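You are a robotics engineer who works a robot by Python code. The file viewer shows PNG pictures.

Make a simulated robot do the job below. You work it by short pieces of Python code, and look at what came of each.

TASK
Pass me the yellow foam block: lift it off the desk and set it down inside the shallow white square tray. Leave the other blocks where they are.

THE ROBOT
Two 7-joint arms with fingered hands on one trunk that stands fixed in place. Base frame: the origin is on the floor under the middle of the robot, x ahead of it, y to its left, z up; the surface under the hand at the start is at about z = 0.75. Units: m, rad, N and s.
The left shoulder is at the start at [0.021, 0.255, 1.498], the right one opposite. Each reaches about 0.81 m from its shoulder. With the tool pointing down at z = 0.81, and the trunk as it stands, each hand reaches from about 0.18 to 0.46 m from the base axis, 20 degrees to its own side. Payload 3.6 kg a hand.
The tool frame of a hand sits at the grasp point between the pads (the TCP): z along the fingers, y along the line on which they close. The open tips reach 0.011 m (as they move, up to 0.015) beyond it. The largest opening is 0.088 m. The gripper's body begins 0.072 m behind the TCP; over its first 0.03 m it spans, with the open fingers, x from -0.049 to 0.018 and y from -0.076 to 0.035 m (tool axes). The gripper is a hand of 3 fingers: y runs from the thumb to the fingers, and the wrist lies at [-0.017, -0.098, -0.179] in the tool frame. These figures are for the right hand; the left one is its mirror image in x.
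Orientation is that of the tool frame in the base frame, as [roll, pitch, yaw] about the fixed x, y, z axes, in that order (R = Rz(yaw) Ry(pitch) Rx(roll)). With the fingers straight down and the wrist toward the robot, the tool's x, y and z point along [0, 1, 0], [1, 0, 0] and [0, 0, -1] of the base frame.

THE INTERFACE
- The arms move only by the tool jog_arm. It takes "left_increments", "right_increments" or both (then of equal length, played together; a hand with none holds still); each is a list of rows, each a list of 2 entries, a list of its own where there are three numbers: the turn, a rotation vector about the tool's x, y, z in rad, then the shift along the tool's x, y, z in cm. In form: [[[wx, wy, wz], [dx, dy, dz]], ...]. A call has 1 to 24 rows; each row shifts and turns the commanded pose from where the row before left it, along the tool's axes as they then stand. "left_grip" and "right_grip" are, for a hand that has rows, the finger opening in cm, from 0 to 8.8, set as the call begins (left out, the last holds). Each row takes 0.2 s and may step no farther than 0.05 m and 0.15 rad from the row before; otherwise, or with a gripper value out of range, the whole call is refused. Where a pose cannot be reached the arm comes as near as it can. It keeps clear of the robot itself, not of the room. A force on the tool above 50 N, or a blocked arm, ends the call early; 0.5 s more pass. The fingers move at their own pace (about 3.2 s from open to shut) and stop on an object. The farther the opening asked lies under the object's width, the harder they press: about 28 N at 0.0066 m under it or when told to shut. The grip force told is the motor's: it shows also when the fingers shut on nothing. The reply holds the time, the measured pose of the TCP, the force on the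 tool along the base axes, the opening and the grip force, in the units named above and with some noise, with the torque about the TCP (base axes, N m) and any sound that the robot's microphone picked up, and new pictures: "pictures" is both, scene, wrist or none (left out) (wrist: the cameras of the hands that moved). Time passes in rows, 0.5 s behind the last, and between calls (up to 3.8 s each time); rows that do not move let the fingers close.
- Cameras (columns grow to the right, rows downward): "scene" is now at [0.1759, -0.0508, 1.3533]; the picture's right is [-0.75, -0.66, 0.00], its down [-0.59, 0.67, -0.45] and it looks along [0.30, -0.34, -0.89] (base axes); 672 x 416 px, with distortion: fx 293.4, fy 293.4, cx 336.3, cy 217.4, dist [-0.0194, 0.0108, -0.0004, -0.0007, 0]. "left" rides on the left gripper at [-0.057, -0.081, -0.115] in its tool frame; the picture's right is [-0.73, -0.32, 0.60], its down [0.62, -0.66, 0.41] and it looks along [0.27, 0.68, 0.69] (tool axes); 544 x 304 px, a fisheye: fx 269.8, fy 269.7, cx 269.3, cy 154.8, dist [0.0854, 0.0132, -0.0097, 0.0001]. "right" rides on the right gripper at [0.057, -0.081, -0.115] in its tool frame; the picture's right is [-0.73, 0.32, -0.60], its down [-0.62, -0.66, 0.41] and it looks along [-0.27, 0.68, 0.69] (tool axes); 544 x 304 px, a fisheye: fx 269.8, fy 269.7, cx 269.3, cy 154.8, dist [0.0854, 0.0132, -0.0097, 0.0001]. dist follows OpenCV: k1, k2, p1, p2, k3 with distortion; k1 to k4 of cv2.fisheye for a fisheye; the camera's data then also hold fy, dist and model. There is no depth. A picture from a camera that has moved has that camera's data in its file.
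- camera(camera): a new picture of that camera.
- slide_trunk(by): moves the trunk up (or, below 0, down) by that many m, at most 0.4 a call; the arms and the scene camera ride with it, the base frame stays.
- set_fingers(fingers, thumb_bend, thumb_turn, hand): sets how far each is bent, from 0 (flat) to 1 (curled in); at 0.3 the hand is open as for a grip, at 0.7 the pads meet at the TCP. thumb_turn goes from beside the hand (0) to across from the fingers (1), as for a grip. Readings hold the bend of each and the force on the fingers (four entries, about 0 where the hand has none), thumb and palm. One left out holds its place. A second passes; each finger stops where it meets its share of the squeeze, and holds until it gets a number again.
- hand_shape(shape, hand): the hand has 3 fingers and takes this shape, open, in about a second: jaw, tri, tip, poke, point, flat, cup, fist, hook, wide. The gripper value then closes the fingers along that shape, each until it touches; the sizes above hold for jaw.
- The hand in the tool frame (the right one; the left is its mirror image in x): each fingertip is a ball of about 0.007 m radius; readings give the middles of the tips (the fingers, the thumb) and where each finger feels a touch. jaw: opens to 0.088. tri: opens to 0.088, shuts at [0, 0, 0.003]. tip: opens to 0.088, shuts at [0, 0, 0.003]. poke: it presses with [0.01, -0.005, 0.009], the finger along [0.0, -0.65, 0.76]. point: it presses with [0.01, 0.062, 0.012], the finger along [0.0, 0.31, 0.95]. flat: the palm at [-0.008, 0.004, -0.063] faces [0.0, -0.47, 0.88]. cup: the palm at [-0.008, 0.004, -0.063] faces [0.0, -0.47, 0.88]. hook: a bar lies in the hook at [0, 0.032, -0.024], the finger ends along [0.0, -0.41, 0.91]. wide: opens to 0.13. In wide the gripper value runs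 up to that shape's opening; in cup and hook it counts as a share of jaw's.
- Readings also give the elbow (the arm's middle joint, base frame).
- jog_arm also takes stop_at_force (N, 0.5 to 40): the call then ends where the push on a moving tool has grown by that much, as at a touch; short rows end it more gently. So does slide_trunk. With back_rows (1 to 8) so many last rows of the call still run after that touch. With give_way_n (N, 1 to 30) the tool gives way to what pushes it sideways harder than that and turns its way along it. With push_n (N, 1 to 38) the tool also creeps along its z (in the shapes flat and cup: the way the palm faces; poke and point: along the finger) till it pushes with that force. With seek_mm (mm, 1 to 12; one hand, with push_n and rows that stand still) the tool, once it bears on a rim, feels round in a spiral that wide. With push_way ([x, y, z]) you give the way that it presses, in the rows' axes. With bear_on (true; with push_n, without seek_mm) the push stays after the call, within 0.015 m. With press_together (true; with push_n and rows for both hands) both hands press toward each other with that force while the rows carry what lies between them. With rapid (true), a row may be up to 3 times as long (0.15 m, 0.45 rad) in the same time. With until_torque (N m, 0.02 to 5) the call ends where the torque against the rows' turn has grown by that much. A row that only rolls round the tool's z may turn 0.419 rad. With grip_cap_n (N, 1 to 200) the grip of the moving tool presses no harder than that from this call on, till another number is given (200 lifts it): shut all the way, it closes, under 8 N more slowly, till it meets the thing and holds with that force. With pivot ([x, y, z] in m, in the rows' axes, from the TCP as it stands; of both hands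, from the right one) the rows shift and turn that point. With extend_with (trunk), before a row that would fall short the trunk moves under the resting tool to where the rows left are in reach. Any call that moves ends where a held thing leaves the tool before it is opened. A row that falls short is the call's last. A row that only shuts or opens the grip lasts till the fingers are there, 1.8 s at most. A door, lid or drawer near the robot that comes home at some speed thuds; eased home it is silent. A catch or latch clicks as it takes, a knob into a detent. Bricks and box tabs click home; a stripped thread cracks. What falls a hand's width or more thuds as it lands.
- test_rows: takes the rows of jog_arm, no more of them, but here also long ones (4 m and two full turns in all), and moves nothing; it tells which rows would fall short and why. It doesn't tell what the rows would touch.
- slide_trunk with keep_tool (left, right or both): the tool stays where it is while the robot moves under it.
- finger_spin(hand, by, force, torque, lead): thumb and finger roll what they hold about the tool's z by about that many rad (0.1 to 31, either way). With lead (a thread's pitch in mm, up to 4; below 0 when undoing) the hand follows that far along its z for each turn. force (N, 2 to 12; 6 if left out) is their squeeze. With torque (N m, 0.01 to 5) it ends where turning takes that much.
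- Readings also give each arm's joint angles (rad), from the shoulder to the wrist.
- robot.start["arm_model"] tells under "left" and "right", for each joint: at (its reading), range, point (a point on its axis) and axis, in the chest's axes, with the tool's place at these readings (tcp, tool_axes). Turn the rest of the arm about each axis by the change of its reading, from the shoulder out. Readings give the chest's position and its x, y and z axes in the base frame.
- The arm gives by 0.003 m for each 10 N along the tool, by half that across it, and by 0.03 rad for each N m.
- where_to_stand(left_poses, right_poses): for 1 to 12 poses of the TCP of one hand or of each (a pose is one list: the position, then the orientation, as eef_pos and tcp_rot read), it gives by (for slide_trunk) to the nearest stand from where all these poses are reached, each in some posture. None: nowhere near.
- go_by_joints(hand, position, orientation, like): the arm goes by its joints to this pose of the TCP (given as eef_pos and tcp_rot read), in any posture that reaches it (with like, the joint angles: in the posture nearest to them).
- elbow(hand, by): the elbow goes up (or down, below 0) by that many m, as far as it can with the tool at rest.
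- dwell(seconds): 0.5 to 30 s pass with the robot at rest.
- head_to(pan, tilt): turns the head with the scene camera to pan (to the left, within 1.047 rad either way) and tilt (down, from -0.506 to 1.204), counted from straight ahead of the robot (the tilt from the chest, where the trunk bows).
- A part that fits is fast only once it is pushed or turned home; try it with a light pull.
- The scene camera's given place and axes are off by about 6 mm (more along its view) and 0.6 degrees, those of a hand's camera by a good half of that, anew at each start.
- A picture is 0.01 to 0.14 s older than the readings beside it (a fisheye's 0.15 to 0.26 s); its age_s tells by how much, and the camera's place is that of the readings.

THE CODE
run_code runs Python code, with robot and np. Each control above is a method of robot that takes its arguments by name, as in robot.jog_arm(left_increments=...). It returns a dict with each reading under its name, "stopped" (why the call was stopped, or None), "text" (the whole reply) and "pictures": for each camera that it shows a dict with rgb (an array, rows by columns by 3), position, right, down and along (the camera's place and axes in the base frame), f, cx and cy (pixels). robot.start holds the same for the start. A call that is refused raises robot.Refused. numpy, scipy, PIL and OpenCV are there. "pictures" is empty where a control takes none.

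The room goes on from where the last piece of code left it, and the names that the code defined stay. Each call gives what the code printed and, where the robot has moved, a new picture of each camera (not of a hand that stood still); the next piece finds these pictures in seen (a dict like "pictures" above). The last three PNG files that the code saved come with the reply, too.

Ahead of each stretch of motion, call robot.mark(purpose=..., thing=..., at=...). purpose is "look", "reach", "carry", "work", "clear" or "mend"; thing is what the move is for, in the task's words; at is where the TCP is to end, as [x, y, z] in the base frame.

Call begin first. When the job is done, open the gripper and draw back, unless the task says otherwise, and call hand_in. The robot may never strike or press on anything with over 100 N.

Request:
begin()

```text
The code runs in /workdir/runs/start0.
clock: 0.0
left_eef_pos: [0.2852, -0.0205, 0.9993]
left_tcp_rot: [-3.14, -0.002, 1.572]
left_force: [0.7, 0.1, -0.7]
left_torque: [-0.03, 0.01, 0.01]
left_gripper_width: 0.0875
left_gripper_force: 0.1
left_shape: jaw
left_bend: [0.3, 0.3, 0.97]
left_finger forces: [0.1, 0.1, 0.0, 0.0, 0.0, 0.1]
left_fingertips: [[-0.0097, 0.0512, 0.0028], [0.0105, 0.0506, 0.0031], [-0.0001, -0.0514, 0.0012]]
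left_joint angles: [-0.075, -0.005, -0.934, 1.693, -0.593, -1.271, 0.986]
left_elbow: [0.0134, 0.2282, 1.184]
right_eef_pos: [0.4039, -0.3383, 1.0212]
right_tcp_rot: [-3.141, 0.001, 1.569]
right_force: [0.8, 0.4, -0.8]
right_torque: [-0.04, -0.04, -0.04]
right_gripper_width: 0.0877
right_gripper_force: 0.1
right_shape: jaw
right_bend: [0.3, 0.3, 0.97]
right_finger forces: [0.0, 0.0, 0.1, 0.0, 0.1, 0.1]
right_fingertips: [[0.0093, 0.0516, 0.0028], [-0.0102, 0.0501, 0.0035], [-0.0001, -0.0509, 0.0022]]
right_joint angles: [-0.091, 0.579, -0.202, 1.782, 0.332, -0.932, 0.353]
right_elbow: [0.0238, -0.4231, 1.2325]
trunk travel left (down, up): [-0.639, 0.118]
chest position: [0.002, -0.0019, 1.4972]
chest axes: [[1.0, 0.0, -0.0042], [0.0, 1.0, 0.001], [0.0042, -0.001, 1.0]]
head pan, tilt: [-0.855, 1.103]
at 0 s; pictures: scene, right, left
```

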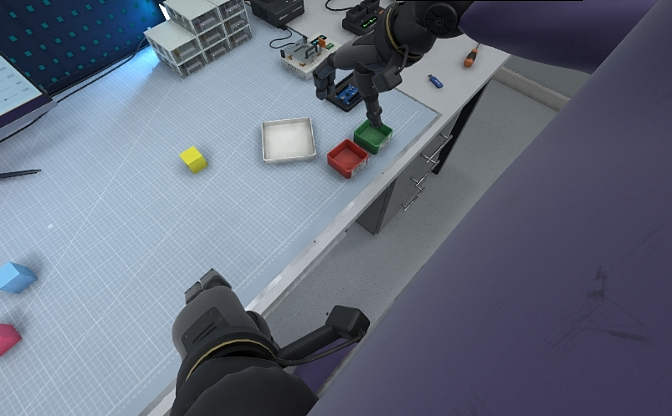

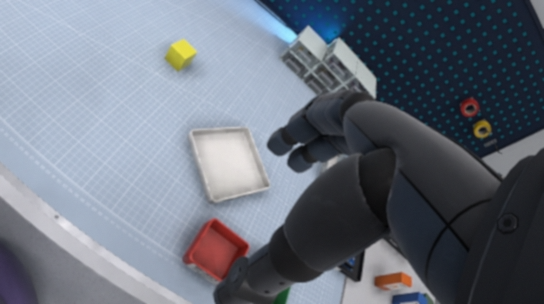

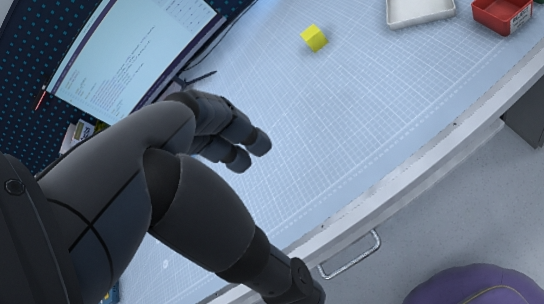

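```python
import cv2, numpy as np
from PIL import Image
P=robot.start['pictures']
for k,v in P.items():
    print(k,{a:b for a,b in v.items() if a!='rgb'})
print(robot.start['arm_model'])
def crop(p,box,s,name):
    im=Image.fromarray(p['rgb']).crop(box)
    im=im.resize((im.width*s,im.height*s),Image.BICUBIC); im.save(name)
crop(P['scene'],(160,100,340,190),6,'a.png')
crop(P['right'],(150,20,290,220),5,'b.png')
crop(P['left'],(280,0,480,80),6,'c.png')
```

```text
scene {'position': array([ 0.1759, -0.0508,  1.3533]), 'right': array([-7.543e-01, -6.565e-01,  3.000e-04]), 'down': array([-0.5865,  0.6737, -0.4497]), 'along': array([ 0.2951, -0.3394, -0.8932]), 'f': 293.4, 'cx': 336.3, 'cy': 217.4, 'fy': 293.4, 'dist': array([-0.0194,  0.0108, -0.0004, -0.0007,  0.    ]), 'model': 'radial', 'age_s': 0.042}
right {'position': array([ 0.3246, -0.2812,  1.1358]), 'right': array([ 0.3192, -0.7342,  0.5992]), 'down': array([-0.6654, -0.6238, -0.41  ]), 'along': array([ 0.6749, -0.2678, -0.6877]), 'f': 269.8, 'cx': 269.3, 'cy': 154.8, 'fy': 269.7, 'dist': array([ 0.0854,  0.0132, -0.0097,  0.0001]), 'model': 'fisheye', 'age_s': 0.226}
left {'position': array([ 0.2038, -0.0772,  1.1159]), 'right': array([-0.32  , -0.7337, -0.5993]), 'down': array([-0.6656,  0.6243, -0.4089]), 'along': array([ 0.6742,  0.2681, -0.6882]), 'f': 269.8, 'cx': 269.3, 'cy': 154.8, 'fy': 269.7, 'dist': array([ 0.0854,  0.0132, -0.0097,  0.0001]), 'model': 'fisheye', 'age_s': 0.198}
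{'left': {'at': [-0.07453, -0.00454, -0.93323, 1.69349, -0.59306, -1.27008, 0.98698], 'range': [[-1.15192, 2.96706], [-0.40143, 2.56563], [-2.56563, 2.56563], [0.03491, 2.51327], [-2.86234, 2.86234], [-2.00713, 2.00713], [-3.00197, 3.00197]], 'point': [[0.0182, 0.1881, 0.0006], [0.0182, 0.2561, 0.0006], [0.0113, 0.2556, -0.0928], [0.0126, 0.2309, -0.3117], [0.0678, 0.1545, -0.3331], [0.185, -0.0016, -0.3168], [0.2182, -0.0016, -0.3606]], 'axis': [[0.0, -1.0, 0.001], [0.9973, -0.0001, -0.0733], [0.0733, 0.0055, 0.9973], [-0.8012, -0.5952, 0.0622], [-0.5984, 0.7969, -0.0832], [-0.6644, -0.5516, -0.5043], [-0.6049, 0.0006, 0.7963]], 'slides': [False, False, False, False, False, False, False], 'tcp': [0.2835, -0.0185, -0.4953], 'tool_axes': [[0.0, 1.0, -0.0007], [1.0, 0.0, 0.0039], [0.0039, -0.0007, -1.0]]}, 'right': {'at': [-0.09111, 0.57927, -0.20176, 1.78128, 0.33109, -0.93201, 0.35343], 'range': [[-1.15192, 2.96706], [-0.40143, 2.56563], [-2.56563, 2.56563], [0.03491, 2.51327], [-2.86234, 2.86234], [-2.00713, 2.00713], [-3.00197, 3.00197]], 'point': [[0.0182, -0.1851, 0.001], [0.0182, -0.2531, 0.0011], [0.0111, -0.3044, -0.0769], [0.0229, -0.4193, -0.2646], [0.1151, -0.4082, -0.2913], [0.3032, -0.3537, -0.295], [0.3365, -0.3538, -0.3388]], 'axis': [[0.0, -1.0, 0.001], [-0.996, 0.0001, 0.0898], [-0.0751, -0.5482, -0.8329], [0.2477, -0.8194, 0.517], [0.9603, 0.2784, -0.0189], [0.276, -0.9378, 0.2107], [0.6054, -0.0007, -0.7959]], 'slides': [False, False, False, False, False, False, False], 'tcp': [0.4018, -0.3371, -0.4735], 'tool_axes': [[-0.0006, 1.0, -0.0013], [1.0, 0.0006, 0.0045], [0.0045, -0.0013, -1.0]]}}
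at 0 s; pictures: a.png, b.png, c.png
```

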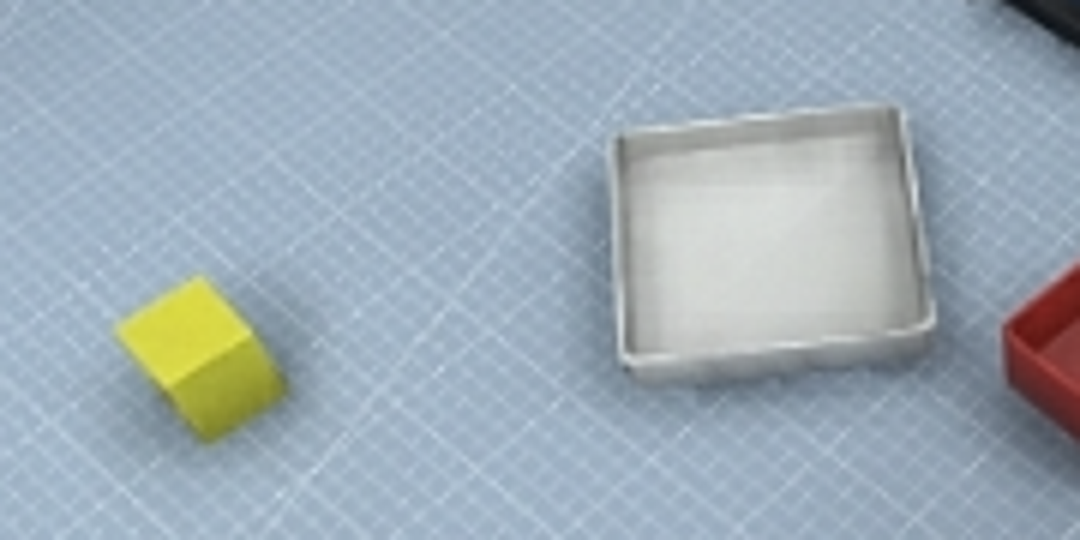

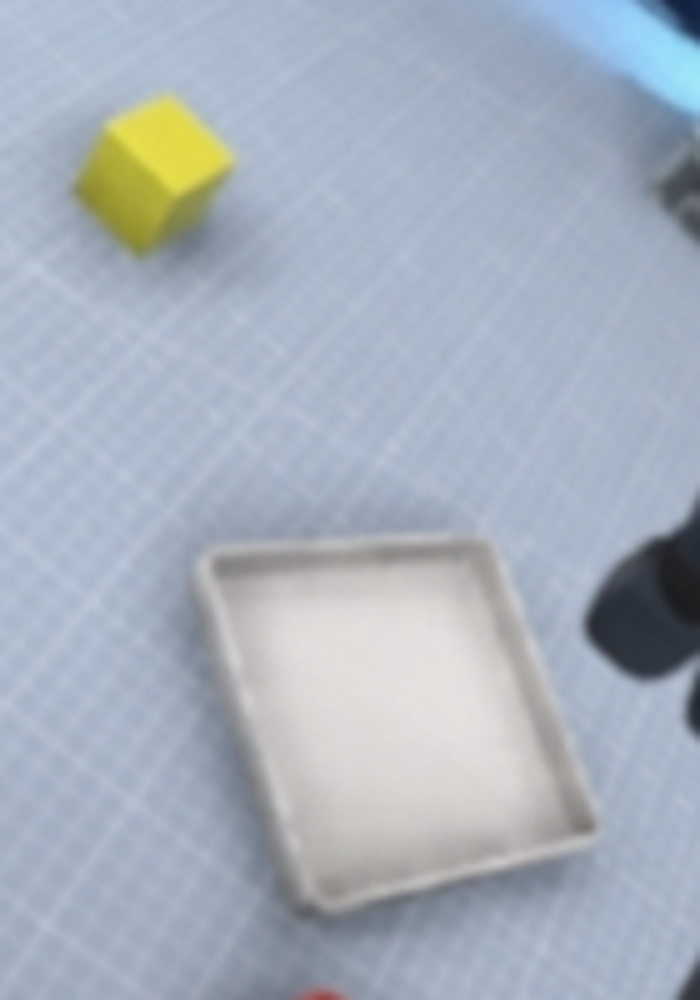

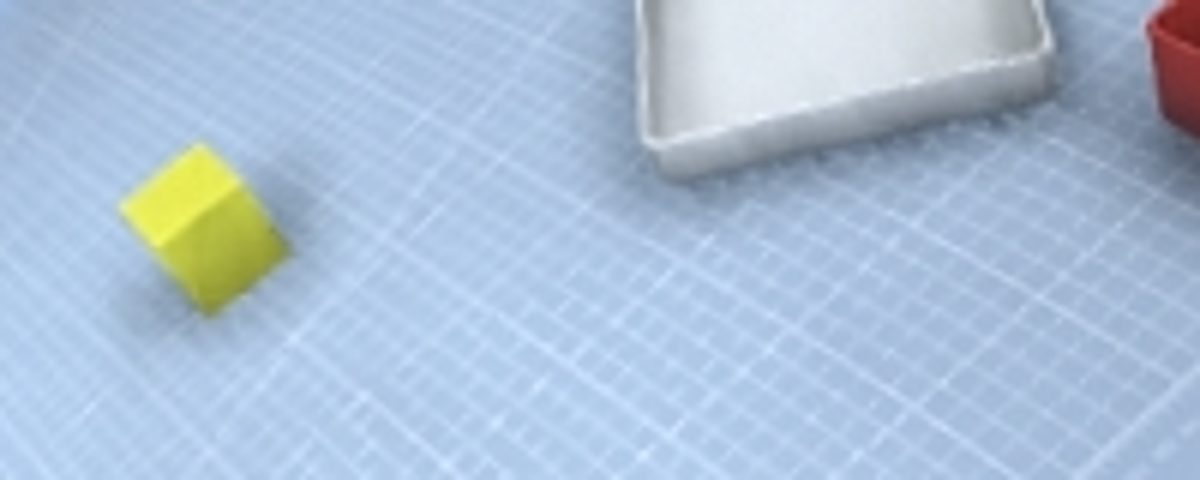

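```python
from scipy.spatial.transform import Rotation as R, Slerp
def ray(p,u,v):
    K=np.array([[p['f'],0,p['cx']],[0,p['fy'],p['cy']],[0,0,1]])
    pt=np.array([[[u,v]]],float)
    if p['model']=='fisheye': n=cv2.fisheye.undistortPoints(pt,K,np.array(p['dist']))[0,0]
    else: n=cv2.undistortPoints(pt,K,np.array(p['dist']))[0,0]
    d=n[0]*p['right']+n[1]*p['down']+p['along']
    return np.array(p['position']),d/np.linalg.norm(d)
def proj(p,X):
    K=np.array([[p['f'],0,p['cx']],[0,p['fy'],p['cy']],[0,0,1]])
    X=np.atleast_2d(X)-p['position']
    C=np.stack([X@p['right'],X@p['down'],X@p['along']],1)[:,None,:]
    if p['model']=='fisheye': return cv2.fisheye.projectPoints(C,np.zeros(3),np.zeros(3),K,np.array(p['dist']))[0][:,0]
    return cv2.projectPoints(C,np.zeros(3),np.zeros(3),K,np.array(p['dist']))[0][:,0]
def tri(rs):
    A=np.zeros((3,3));b=np.zeros(3)
    for o,d in rs:
        M=np.eye(3)-np.outer(d,d);A+=M;b+=M@o
    X=np.linalg.solve(A,b)
    return X,[round(float(np.linalg.norm(np.cross(X-o,d))),4) for o,d in rs]
def onz(r,z):
    o,d=r;return o+d*(z-o[2])/d[2]
S=lambda x,y:ray(P['scene'],160+(x+.5)/6-.5,100+(y+.5)/6-.5)
Rr=lambda x,y:ray(P['right'],150+(x+.5)/5-.5,20+(y+.5)/5-.5)
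L=lambda x,y:ray(P['left'],280+(x+.5)/6-.5,(y+.5)/6-.5)
np.set_printoptions(precision=4,suppress=True)
pts={'A':[S(116,329),Rr(170,93),L(120,208)],'B':[S(201,277),Rr(236,159),L(200,143)],'C':[S(252,334),Rr(176,197),L(243,182)],'D':[S(169,388),Rr(108,128),L(160,249)],
'Db':[S(208,445),Rr(74,189),L(209,318)],'Cb':[S(289,389),Rr(141,258),L(292,251)],
'T1':[S(614,137),Rr(489,540)],'T2':[S(898,105),Rr(598,836)],'T3':[S(932,322),Rr(316,908),L(1050,48)],'T4':[S(624,360),Rr(203,552),L(650,146)],'T4b':[S(634,388),L(672,184)],'T3b':[S(926,352),L(1046,95)]}
for k,v in pts.items(): print(k,*tri(v), onz(v[0],0.75))
```

```text
A [ 0.7673 -0.144   0.7816] [0.002, 0.0012, 0.0014] [ 0.8029 -0.15    0.75  ]
B [ 0.7621 -0.1831  0.7826] [0.0021, 0.0014, 0.0012] [ 0.7986 -0.1917  0.75  ]
C [ 0.7234 -0.1799  0.781 ] [0.002, 0.0014, 0.0012] [ 0.756 -0.187  0.75 ]
D [ 0.728  -0.1412  0.7803] [0.0015, 0.0009, 0.0013] [ 0.7594 -0.1462  0.75  ]
Db [ 0.7281 -0.1401  0.7424] [0.0011, 0.0009, 0.0016] [ 0.7227 -0.1392  0.75  ]
Cb [ 0.7234 -0.1803  0.7435] [0.002, 0.0013, 0.0014] [ 0.7203 -0.1793  0.75  ]
T1 [ 0.7091 -0.359   0.7637] [0.0007, 0.0007] [ 0.7224 -0.3666  0.75  ]
T2 [ 0.6174 -0.449   0.7749] [0.0008, 0.0008] [ 0.6375 -0.4667  0.75  ]
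T3 [ 0.5293 -0.3742  0.7649] [0.0014, 0.0008, 0.0009] [ 0.539 -0.384  0.75 ]
T4 [ 0.6125 -0.277   0.7637] [0.0013, 0.0009, 0.0016] [ 0.6243 -0.2828  0.75  ]
T4b [ 0.6179 -0.2812  0.7384] [0.0014, 0.0014] [ 0.6102 -0.2756  0.75  ]
T3b [ 0.5333 -0.3731  0.7446] [0.0003, 0.0003] [ 0.5299 -0.3704  0.75  ]
at 0 s; pictures: none, as the robot has not moved
```

```python
R0=np.array([[0,1,0],[1,0,0],[0,0,-1.]]).T
def ori(yaw,tilt):
    # tilt>0: fingers lean forward
    return R.from_euler('z',yaw,degrees=True).as_matrix()@R.from_euler('y',-tilt,degrees=True).as_matrix()@R0
def pose(p,M): return [float(x) for x in list(p)+list(R.from_matrix(M).as_euler('xyz'))]
blk=np.array([0.745,-0.162,0.762]); tray=np.array([0.619,-0.367,0.765])
for t in (0,10,20,30):
    M=ori(-6,t)
    try:
        r=robot.where_to_stand(right_poses=[pose(blk,M),pose(blk+[0,0,0.08],M),pose(tray,M),pose(tray+[0,0,0.08],M)])
        print(t,M[:,2],r['text'])
    except Exception as e: print(t,e)
Image.fromarray(P['scene']['rgb']).resize((1344,832),Image.BICUBIC).save('a.png')
```

```text
0 [ 0.  0. -1.] by: -0.6
10 [ 0.1727 -0.0182 -0.9848] by: -0.6
20 [ 0.3401 -0.0358 -0.9397] by: -0.5
30 [ 0.4973 -0.0523 -0.866 ] by: -0.5
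at 0 s; pictures: scene, a.png
```

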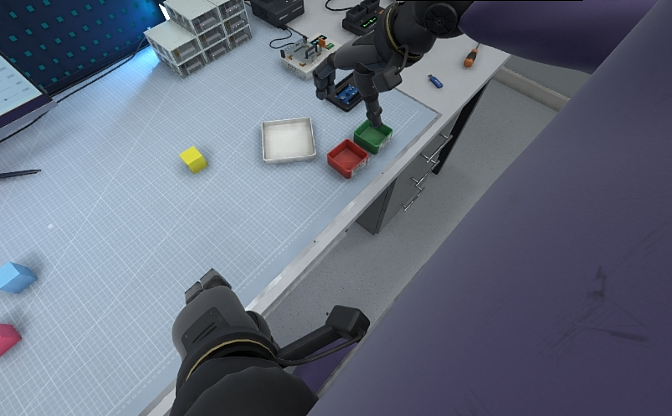

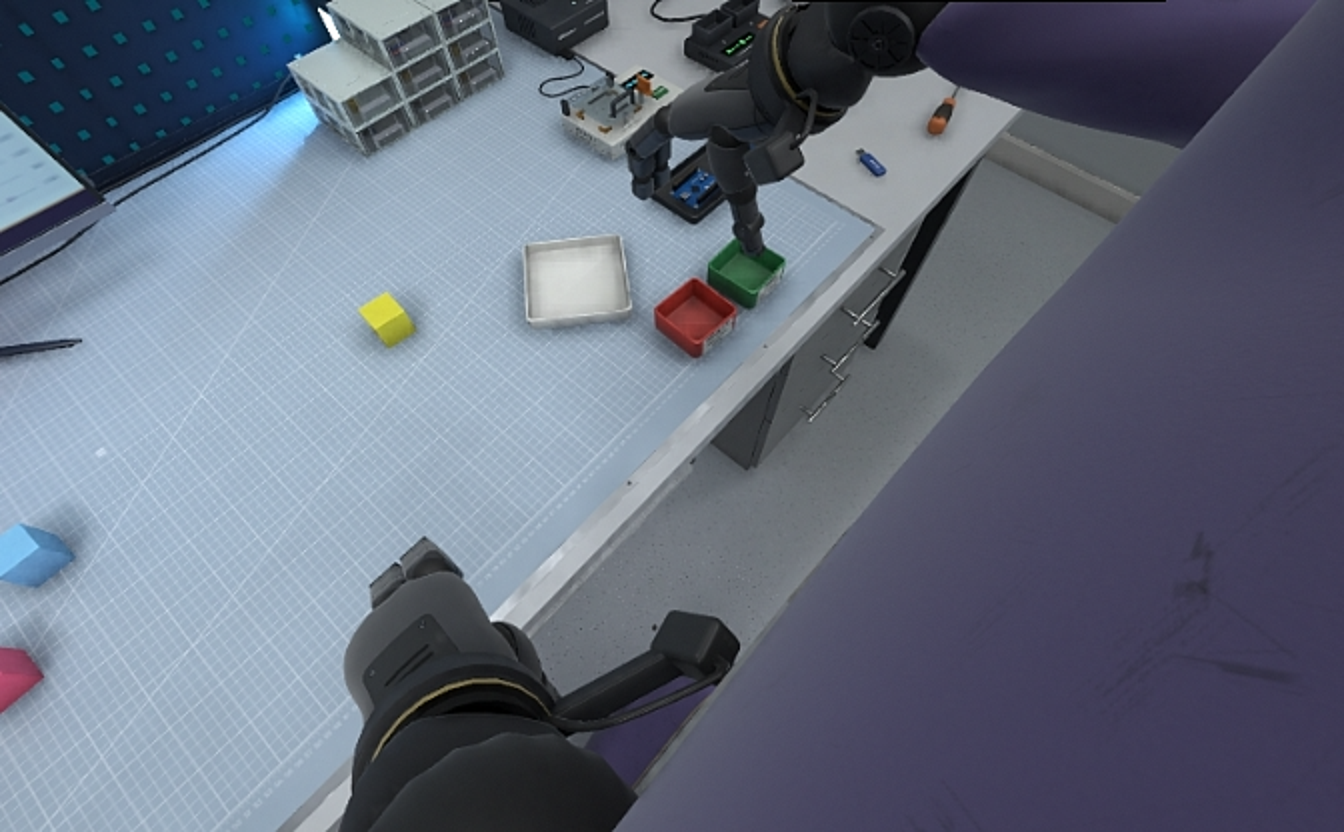

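```python
sc=P['scene']
for uv in [(530,622),(700,447),(790,362),(920,215),(1018,112),(490,615),(690,420),(300,832),(330,805)]:
    print(uv,onz(ray(sc,uv[0]/2,uv[1]/2),0.742),onz(ray(sc,uv[0]/2,uv[1]/2),0.71))
for nm,uv,z in [('blue',(30,555),.76),('pink',(10,675),.76),('red',(695,310),.78),('green',(745,268),.78),('foot',(80,343),.745),('monitor',(112,208),.85),('drawers',(365,155),.742)]:
    print(nm,onz(ray(sc,uv[0]/2,uv[1]/2),z))
lf=P['left']
for uv in [(324,277),(379,247),(374,232),(320,266)]:
    print('handle',uv,[onz(ray(lf,*uv),z) for z in (0.70,0.66,0.6)])
im=cv2.resize(lf['rgb'],None,fx=2.5,fy=2.5,interpolation=cv2.INTER_CUBIC)
for z in np.arange(0.5,1.0,0.05):
    q=proj(lf,[0.346,-0.02,z])[0]*2.5; cv2.circle(im,tuple(int(a) for a in q),3,(255,0,0),-1)
for y in np.arange(-0.5,0.3,0.05):
    q=proj(lf,[0.40,y,0.742])[0]*2.5; cv2.circle(im,tuple(int(a) for a in q),3,(0,255,0),-1)
Image.fromarray(im).save('a.png')
for t in (10,13,15,18,20,25,30,35,40,45):
    M=ori(-6,t)
    print(t,robot.where_to_stand(right_poses=[pose(blk,M)])['text'])
```

```text
(530, 622) [ 0.3475 -0.0295  0.742 ] [ 0.3565 -0.0284  0.71  ]
(700, 447) [ 0.3437 -0.292   0.742 ] [ 0.3524 -0.3046  0.71  ]
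(790, 362) [ 0.3342 -0.4557  0.742 ] [ 0.3425 -0.4769  0.71  ]
(920, 215) [ 0.3414 -0.7869  0.742 ] [ 0.3501 -0.8254  0.71  ]
(1018, 112) [ 0.3394 -1.0984  0.742 ] [ 0.348  -1.1533  0.71  ]
(490, 615) [ 0.3831 -0.0075  0.742 ] [ 0.3939 -0.0053  0.71  ]
(690, 420) [ 0.3752 -0.3113  0.742 ] [ 0.3856 -0.325   0.71  ]
(300, 832) [0.3679 0.2245 0.742 ] [0.378  0.2389 0.71  ]
(330, 805) [0.3653 0.1956 0.742 ] [0.3752 0.2085 0.71  ]
blue [0.7799 0.2634 0.76  ]
pink [0.6754 0.3241 0.76  ]
red [ 0.457  -0.4159  0.78  ]
green [ 0.4522 -0.5097  0.78  ]
foot [1.0288 0.1132 0.745 ]
monitor [ 1.0499 -0.03    0.85  ]
drawers [ 1.0542 -0.3362  0.742 ]
handle (324, 277) [array([0.3202, 0.0912, 0.7   ]), array([0.3314, 0.1074, 0.66  ]), array([0.3481, 0.1317, 0.6   ])]
handle (379, 247) [array([ 0.3133, -0.0104,  0.7   ]), array([ 0.3238, -0.0039,  0.66  ]), array([0.3396, 0.0057, 0.6   ])]
handle (374, 232) [array([ 0.3374, -0.0161,  0.7   ]), array([ 0.3503, -0.0102,  0.66  ]), array([ 0.3696, -0.0014,  0.6   ])]
handle (320, 266) [array([0.3397, 0.0893, 0.7   ]), array([0.3528, 0.1053, 0.66  ]), array([0.3724, 0.1293, 0.6   ])]
10 by: -0.6
13 by: -0.6
15 by: -0.5
18 by: -0.5
20 by: -0.5
25 by: -0.5
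30 by: -0.5
35 by: -0.5
40 by: -0.5
45 by: -0.5
at 0 s; pictures: scene, a.png
```

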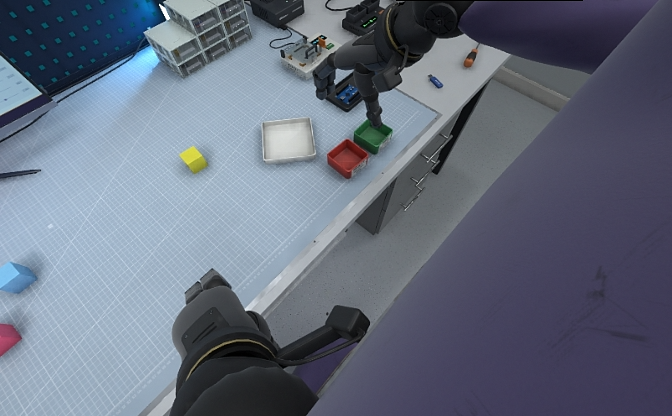

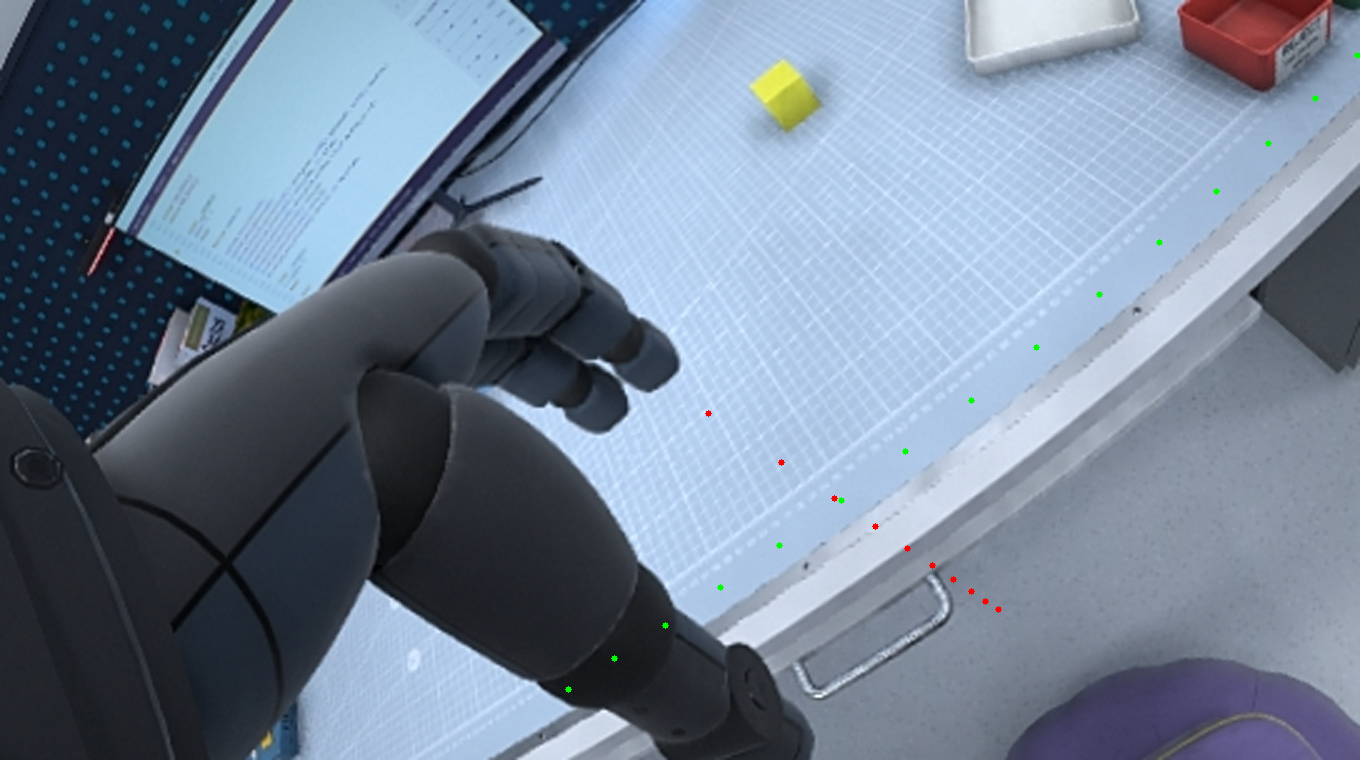

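```python
def ori2(yaw,spin,tilt):
    # spin about vertical first, then lean forward, then yaw
    return R.from_euler('z',yaw,degrees=True).as_matrix()@R.from_euler('y',-tilt,degrees=True).as_matrix()@R.from_euler('z',spin,degrees=True).as_matrix()@R0
for spin in (90,-90):
    for t in (30,40,50,60):
        print(spin,t,robot.where_to_stand(right_poses=[pose(blk,ori2(-6,spin,t))])['text'])
for x in (0.66,0.68,0.69,0.70,0.71,0.72,0.73,0.76,0.78,0.80,0.83,0.86):
    print(x,robot.where_to_stand(right_poses=[pose([x,-0.162,0.764],ori(-6,0))])['text'])
print(robot.test_rows(left_increments=[[[0,0,0],[0,0,-4]]]*10)['text'])
print(robot.test_rows(left_increments=[[[0,0,0],[22,8,0]]]+[[[0,0,0],[0,0,-4]]]*11)['text'])
print(robot.test_rows(right_increments=[[[0,0,0],[5,10,0]]]+[[[0,0,0],[0,0,-4]]]*11)['text'])
```

```text
90 30 by: -0.6
90 40 by: -0.6
90 50 by: -0.6
90 60 by: -0.5
-90 30 by: -0.6
-90 40 by: -0.6
-90 50 by: -0.6
-90 60 by: -0.6
0.66 by: -0.5
0.68 by: -0.5
0.69 by: -0.5
0.7 by: -0.5
0.71 by: -0.6
0.72 by: -0.6
0.73 by: -0.6
0.76 by: -0.6
0.78 by: -0.6
0.8 by: -0.6
0.83 by: -0.6
0.86 by: None
left hand would fall short: row 2, 3, 4, 5, 6, 7, 8, 9, 10 (row 2: the arm would meet the robot's body; short by 0.028 m and 0.0 rad; another posture of the arm reaches the last pose; with extend_with the robot looks for a place from which the rows are in reach)
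left fingertips at the last pose, as now bent (base frame): [[0.336, -0.03, 1.398], [0.336, -0.01, 1.398], [0.234, -0.02, 1.4]]
every row is in reach
left fingertips at the last pose, as now bent (base frame): [[0.416, 0.19, 1.438], [0.416, 0.21, 1.438], [0.314, 0.2, 1.44]]
every row is in reach
right fingertips at the last pose, as now bent (base frame): [[0.554, -0.278, 1.459], [0.554, -0.298, 1.459], [0.452, -0.288, 1.461]]
at 0 s; pictures: scene
```

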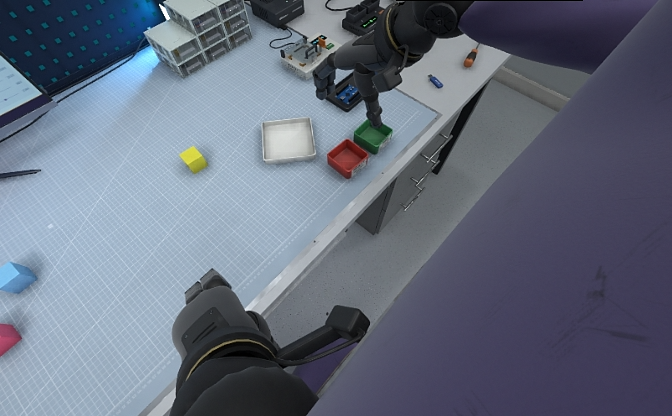

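```python
def rows_from(poses):
    rows=[]
    for (p0,M0),(p1,M1) in zip(poses[:-1],poses[1:]):
        rows.append([[float(a) for a in R.from_matrix(M0.T@M1).as_rotvec()],[float(a) for a in M0.T@(np.array(p1)-p0)*100]])
    return rows
from math import comb
def path(ctrl,M0,M1,n,turn_by=1.0,turn_from=0.0):
    ctrl=np.array(ctrl,float);k=len(ctrl)-1
    u=np.linspace(0,1,400)
    C=sum(comb(k,i)*(u**i*(1-u)**(k-i))[:,None]*ctrl[i] for i in range(k+1))
    s=np.r_[0,np.cumsum(np.linalg.norm(np.diff(C,axis=0),axis=1))];s/=s[-1]
    sl=Slerp([0,1],R.from_matrix([M0,M1]))
    out=[]
    for t in np.linspace(0,1,n+1):
        e=0.3*t+0.7*(3*t*t-2*t**3)
        out.append((np.array([np.interp(e,s,C[:,j]) for j in range(3)]),sl(float(np.clip((e-turn_from)/(turn_by-turn_from),0,1))).as_matrix()))
    return out
def cur(r,h): return np.array(r[h+'_eef_pos']),R.from_euler('xyz',r[h+'_tcp_rot']).as_matrix()
pl,Ml=cur(robot.start,'left');pr,Mr=cur(robot.start,'right')
def camat(h,p,M):
    p0,M0=cur(robot.start,h);c=dict(P[h]);T=M@M0.T
    c['position']=p+T@(P[h]['position']-p0)
    for k in('right','down','along'):c[k]=T@P[h][k]
    return c
for yaw in (-20,-30,-40):
    print(yaw,proj(camat('left',np.array([0.41,0.16,0.87]),ori(yaw,0)),np.array([blk,tray])))
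Lt=np.array([0.41,0.17,1.0]);Rt=np.array([0.56,-0.255,1.02])
lrows=rows_from(path([pl,Lt],Ml,ori(-30,0),8));rrows=rows_from(path([pr,Rt],Mr,ori(-3,4),8))
print(robot.test_rows(left_increments=lrows+[[[0,0,0],[0,0,-4]]]*11,right_increments=rrows+[[[0,0,0],list(ori(-3,4).T@[0,0,4.])]]*11)['text'])
def by(x,z):
    return robot.where_to_stand(right_poses=[pose([x,-0.238,z],ori(0,0))])['by']
for lim in (-0.41,-0.51,-0.7):
  for z in (0.55,0.70,0.82):
    a,b=0.4,0.95
    for i in range(7):
        m=(a+b)/2;v=by(m,z)
        if v is not None and v>lim:a=m
        else:b=m
    print(lim,z,'wrist',round(a-0.098,3),round(z+0.179,3))
```

```text
-20 [[305.434  -16.0249]
 [408.1784 -85.4215]]
-30 [[271.4586   7.0099]
 [360.5735 -68.0398]]
-40 [[241.1142  32.289 ]
 [318.0357 -46.7621]]
every row is in reach
left fingertips at the last pose, as now bent (base frame): [[0.448, 0.137, 1.438], [0.458, 0.155, 1.438], [0.365, 0.197, 1.44]]
right fingertips at the last pose, as now bent (base frame): [[0.61, -0.247, 1.461], [0.609, -0.267, 1.461], [0.508, -0.252, 1.456]]
-0.41 0.55 wrist 0.409 0.729
-0.41 0.7 wrist 0.525 0.879
-0.41 0.82 wrist 0.564 0.999
-0.51 0.55 wrist 0.538 0.729
-0.51 0.7 wrist 0.603 0.879
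-0.51 0.82 wrist 0.616 0.999
-0.7 0.55 wrist 0.727 0.729
-0.7 0.7 wrist 0.749 0.879
-0.7 0.82 wrist 0.74 0.999
at 0 s; pictures: scene
```

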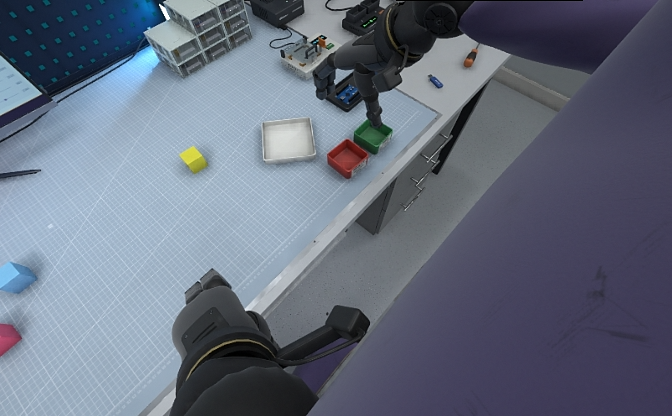

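```python
def show(r):
    print('stopped',r['stopped'])
    for k in r:
        if any(s in k for s in('eef_pos','tcp_rot','_force','width','elbow','chest','finger','joint','sound','travel')): print(k,r[k])
robot.mark(purpose='reach',thing='yellow foam block',at=[float(a) for a in Rt])
r=robot.jog_arm(left_increments=lrows,right_increments=rrows,right_grip=7.0)
if not r['stopped']:
    r=robot.slide_trunk(by=-0.4,keep_tool='both')
print(r['text'])
```

```text
clock: 9.8
left_eef_pos: [0.4107, 0.1679, 1.0026]
left_tcp_rot: [3.139, 0.0, 1.051]
left_force: [0.1, 0.0, -0.2]
left_torque: [-0.01, 0.01, 0.02]
left_gripper_width: 0.0875
left_gripper_force: 0.1
left_shape: jaw
left_bend: [0.3, 0.3, 0.97]
left_finger forces: [0.0, 0.1, 0.0, 0.0, 0.0, 0.0]
left_fingertips: [[-0.0097, 0.0512, 0.0028], [0.0105, 0.0506, 0.0031], [-0.0001, -0.0514, 0.0012]]
left_joint angles: [1.14, 0.63, -0.463, 2.466, 1.162, -1.984, 0.747]
left_elbow: [0.3164, 0.43, 0.9679]
right_eef_pos: [0.5584, -0.2549, 1.0205]
right_tcp_rot: [3.073, -0.001, 1.527]
right_force: [0.2, 0.1, 0.6]
right_torque: [0.01, 0.01, 0.0]
right_gripper_width: 0.0708
right_gripper_force: 0.1
right_shape: jaw
right_bend: [0.38, 0.37, 0.98]
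right_finger forces: [0.1, 0.1, 0.0, 0.0, 0.1, 0.0]
right_fingertips: [[0.0101, 0.0427, 0.0035], [-0.0104, 0.0433, 0.0027], [0.0004, -0.043, 0.0036]]
right_joint angles: [1.155, 0.534, -0.375, 2.028, 0.621, -2.014, 0.614]
right_elbow: [0.3303, -0.4036, 0.9653]
trunk travel left (down, up): [-0.239, 0.518]
chest position: [0.0743, 0.0013, 1.1002]
chest axes: [[0.9827, 0.0, -0.1851], [0.0, 1.0, 0.0], [0.1851, 0.0, 0.9827]]
head pan, tilt: [-0.799, 1.103]
at 10 s; pictures: scene, right, left
```

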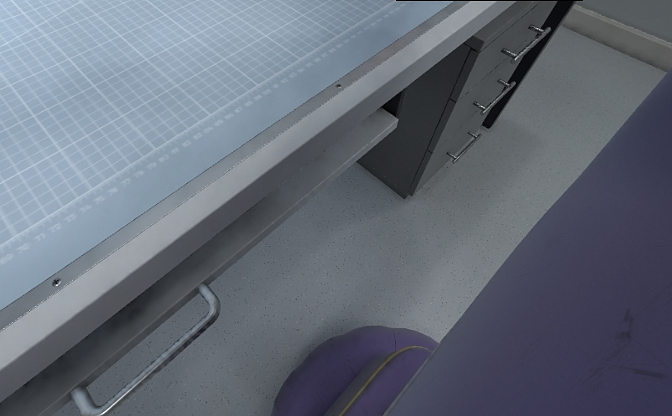

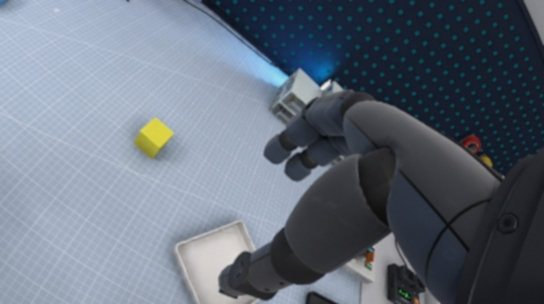

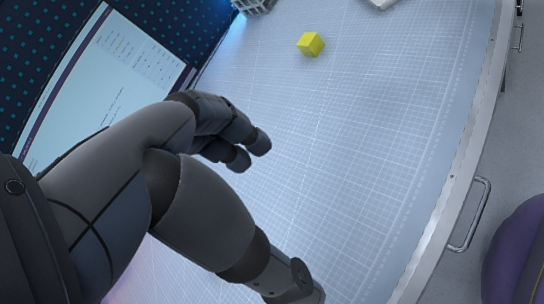

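```python
P2=dict(seen)
crop(P2['right'],(120,105,190,170),12,'a.png')
crop(P2['left'],(280,15,340,75),12,'b.png')
crop(P2['right'],(160,205,280,304),8,'c.png')
pr,Mr=cur(r,'right')
for t in (0,4,8):
    M=ori(-6,t)
    print(t,robot.test_rows(right_increments=rows_from([(pr,Mr),(blk+[0,0,.1],M),(blk,M),(blk+[0,0,.08],M),(tray+[0,0,.08],M),(tray,M)]))['text'])
print(P2['scene']['position'])
```

```text
0 every row is in reach
right fingertips at the last pose, as now bent (base frame): [[0.663, -0.363, 0.762], [0.661, -0.382, 0.762], [0.576, -0.363, 0.762]]
4 every row is in reach
right fingertips at the last pose, as now bent (base frame): [[0.663, -0.363, 0.765], [0.661, -0.382, 0.765], [0.577, -0.363, 0.759]]
8 every row is in reach
right fingertips at the last pose, as now bent (base frame): [[0.663, -0.363, 0.768], [0.661, -0.382, 0.768], [0.577, -0.363, 0.756]]
[ 0.217  -0.0471  0.935 ]
at 10 s; pictures: scene, a.png, b.png, c.png
```

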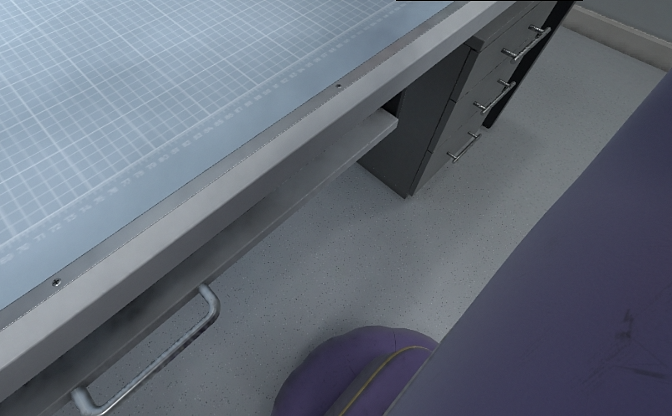

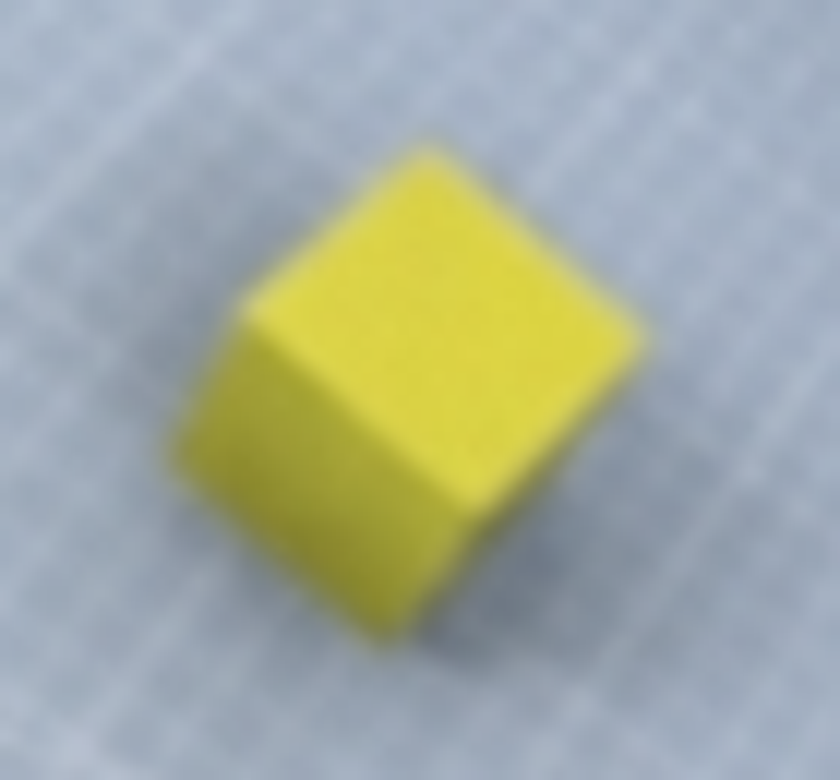

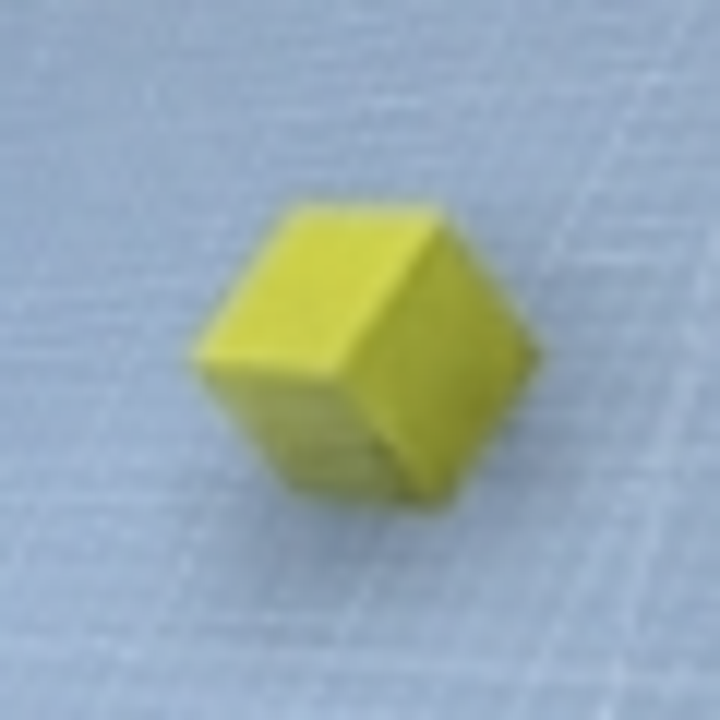

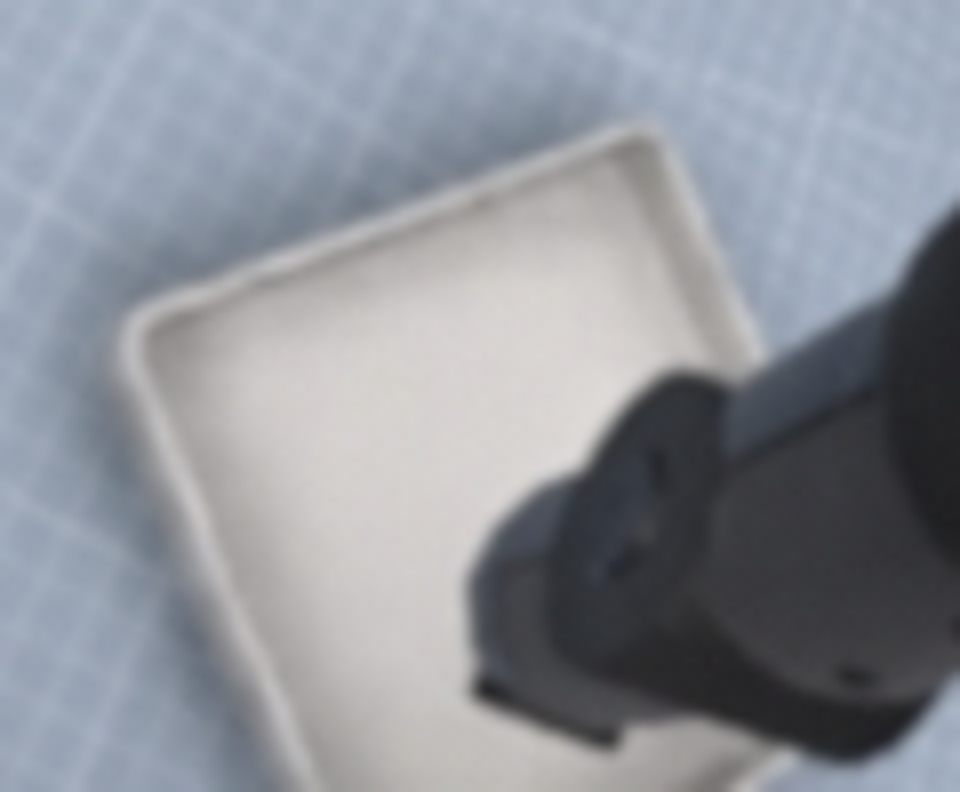

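```python
def mk(p,x0,y0,s): return lambda x,y:ray(p,x0+(x+.5)/s-.5,y0+(y+.5)/s-.5)
R2=mk(P2['right'],120,105,12);L2=mk(P2['left'],280,15,12);R3=mk(P2['right'],160,205,8)
add={'A':[R2(428,135),L2(190,362)],'B':[R2(660,340),L2(293,204)],'C':[R2(478,524),L2(443,208)],'D':[R2(238,310),L2(337,372)],'Db':[R2(160,460),L2(443,516)],'Cb':[R2(385,660),L2(545,355)],'T4':[R3(128,325)],'T1':[R3(648,125)]}
for k in add: print(k,*tri(pts[k]+add[k]), tri(add[k]) if len(add[k])>1 else '')
print([onz(pts[k][0],0.766) for k in('T1','T2','T3','T4')],[onz(pts[k][1],0.766) for k in('T1','T2','T3','T4')])
```

```text
A [ 0.7604 -0.1442  0.7864] [0.0032, 0.0008, 0.002, 0.0019, 0.001] (array([ 0.7577, -0.1438,  0.788 ]), [0.0008, 0.0008])
B [ 0.7563 -0.1835  0.7869] [0.0031, 0.0006, 0.0021, 0.0022, 0.0014] (array([ 0.7552, -0.1844,  0.7875]), [0.0014, 0.0014])
C [ 0.7165 -0.18    0.7864] [0.0037, 0.0009, 0.0017, 0.0028, 0.0016] (array([ 0.7146, -0.1804,  0.7876]), [0.0019, 0.0019])
D [ 0.721  -0.1413  0.7855] [0.0031, 0.0013, 0.0017, 0.0026, 0.0011] (array([ 0.7182, -0.1408,  0.7873]), [0.0014, 0.0014])
Db [ 0.7214 -0.1404  0.7472] [0.0031, 0.0018, 0.0015, 0.0029, 0.0004] (array([ 0.7192, -0.1405,  0.7474]), [0.0012, 0.0012])
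Cb [ 0.7172 -0.1802  0.748 ] [0.0038, 0.0007, 0.0011, 0.0032, 0.0001] (array([ 0.7154, -0.1803,  0.7477]), [0.0017, 0.0017])
T4 [ 0.6104 -0.2765  0.7656] [0.0018, 0.0007, 0.0016, 0.001] 
T1 [ 0.7056 -0.3572  0.7662] [0.0016, 0.001, 0.0019] 
[array([ 0.7079, -0.3582,  0.766 ]), array([ 0.6253, -0.4556,  0.766 ]), array([ 0.5294, -0.3751,  0.766 ]), array([ 0.6124, -0.2767,  0.766 ])] [array([ 0.7057, -0.3582,  0.766 ]), array([ 0.6235, -0.4528,  0.766 ]), array([ 0.5289, -0.3731,  0.766 ]), array([ 0.6109, -0.2761,  0.766 ])]
at 10 s; pictures: none, as the robot has not moved
```

```python
Mg=ori(-5.5,1.5)
pre=np.array([0.736,-0.162,0.825])
robot.mark(purpose='reach',thing='yellow foam block',at=[0.737,-0.162,0.77])
r=robot.jog_arm(right_increments=rows_from(path([pr,[0.725,-0.168,0.93],pre],Mr,Mg,11,turn_by=0.8)))
show(r)
```

```text
stopped None
left_eef_pos [0.4096, 0.1705, 1.0012]
left_tcp_rot [3.139, 0.001, 1.051]
left_force [0.1, -0.6, 0.1]
left_gripper_width 0.0875
left_gripper_force 0.0
left_finger forces [0.0, 0.1, 0.1, 0.1, 0.1, 0.0]
left_fingertips [[-0.0097, 0.0512, 0.0028], [0.0105, 0.0506, 0.0031], [-0.0001, -0.0514, 0.0012]]
left_joint angles [1.148, 0.628, -0.459, 2.468, 1.171, -1.991, 0.752]
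left_elbow [0.3192, 0.4268, 0.9686]
right_eef_pos [0.7385, -0.1628, 0.8258]
right_tcp_rot [3.118, 0.002, 1.468]
right_force [-0.4, 1.0, 0.1]
right_gripper_width 0.0708
right_gripper_force 0.1
right_finger forces [0.0, 0.0, 0.0, 0.1, 0.0, 0.0]
right_fingertips [[0.0101, 0.0427, 0.0035], [-0.0104, 0.0433, 0.0027], [0.0004, -0.043, 0.0036]]
right_joint angles [1.243, 0.183, -0.761, 1.011, 0.361, -1.246, 0.635]
right_elbow [0.3703, -0.2937, 0.9586]
right joints allow a turn about the tool's z of [0.873, -1.047]
trunk travel left (down, up) [-0.239, 0.518]
chest position [0.0766, 0.0007, 1.0971]
chest axes [[0.9822, 0.0, -0.188], [0.0, 1.0, -0.0003], [0.188, 0.0003, 0.9822]]
at 12 s; pictures: scene, right
```

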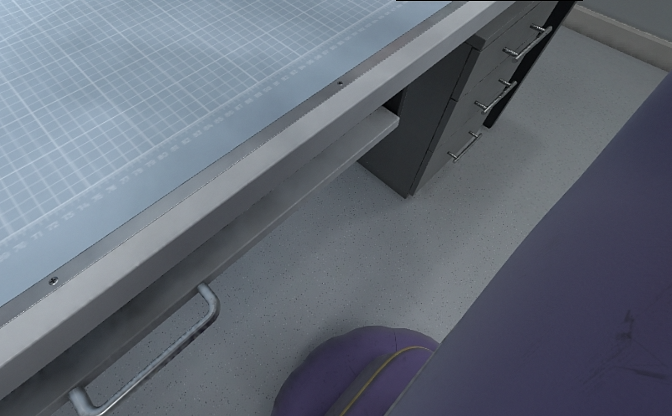

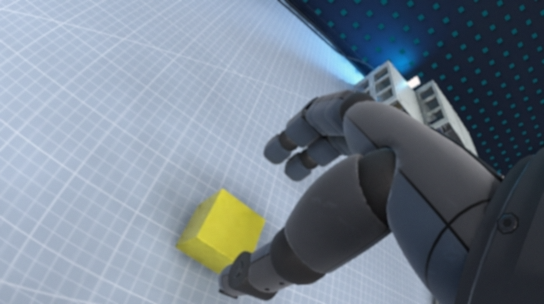

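```python
def cube(c,yaw,s=0.04):
    Z=R.from_euler('z',yaw,degrees=True).as_matrix()
    return np.array([np.array(c)+Z@np.array([a,b,d])*s/2 for d in(1,-1) for a,b in((1,1),(1,-1),(-1,-1),(-1,1))])
def overlay(p,X,box,s,name,extra=None):
    im=np.array(Image.fromarray(p['rgb']).crop(box).resize(((box[2]-box[0])*s,(box[3]-box[1])*s),Image.BICUBIC))
    for Y,col in((X,(255,0,0)),(extra,(0,255,0))):
        if Y is None: continue
        for q in proj(p,Y): cv2.circle(im,tuple(int(a) for a in (q-box[:2]+.5)*s),3,col,-1)
    Image.fromarray(im).save(name)
P3={'right':seen['right'],'left':robot.camera(camera='left')['pictures']['left']}
p,M=cur(r,'right');tips=p+np.array(r['right_fingertips'])@M.T
overlay(P3['right'],cube([0.737,-0.162,0.768],-5.5),(160,130,320,304),6,'a.png',tips)
overlay(P3['left'],cube([0.737,-0.162,0.768],-5.5),(250,0,350,80),8,'b.png',tips)
```

```text
at 12 s; pictures: a.png, b.png
```

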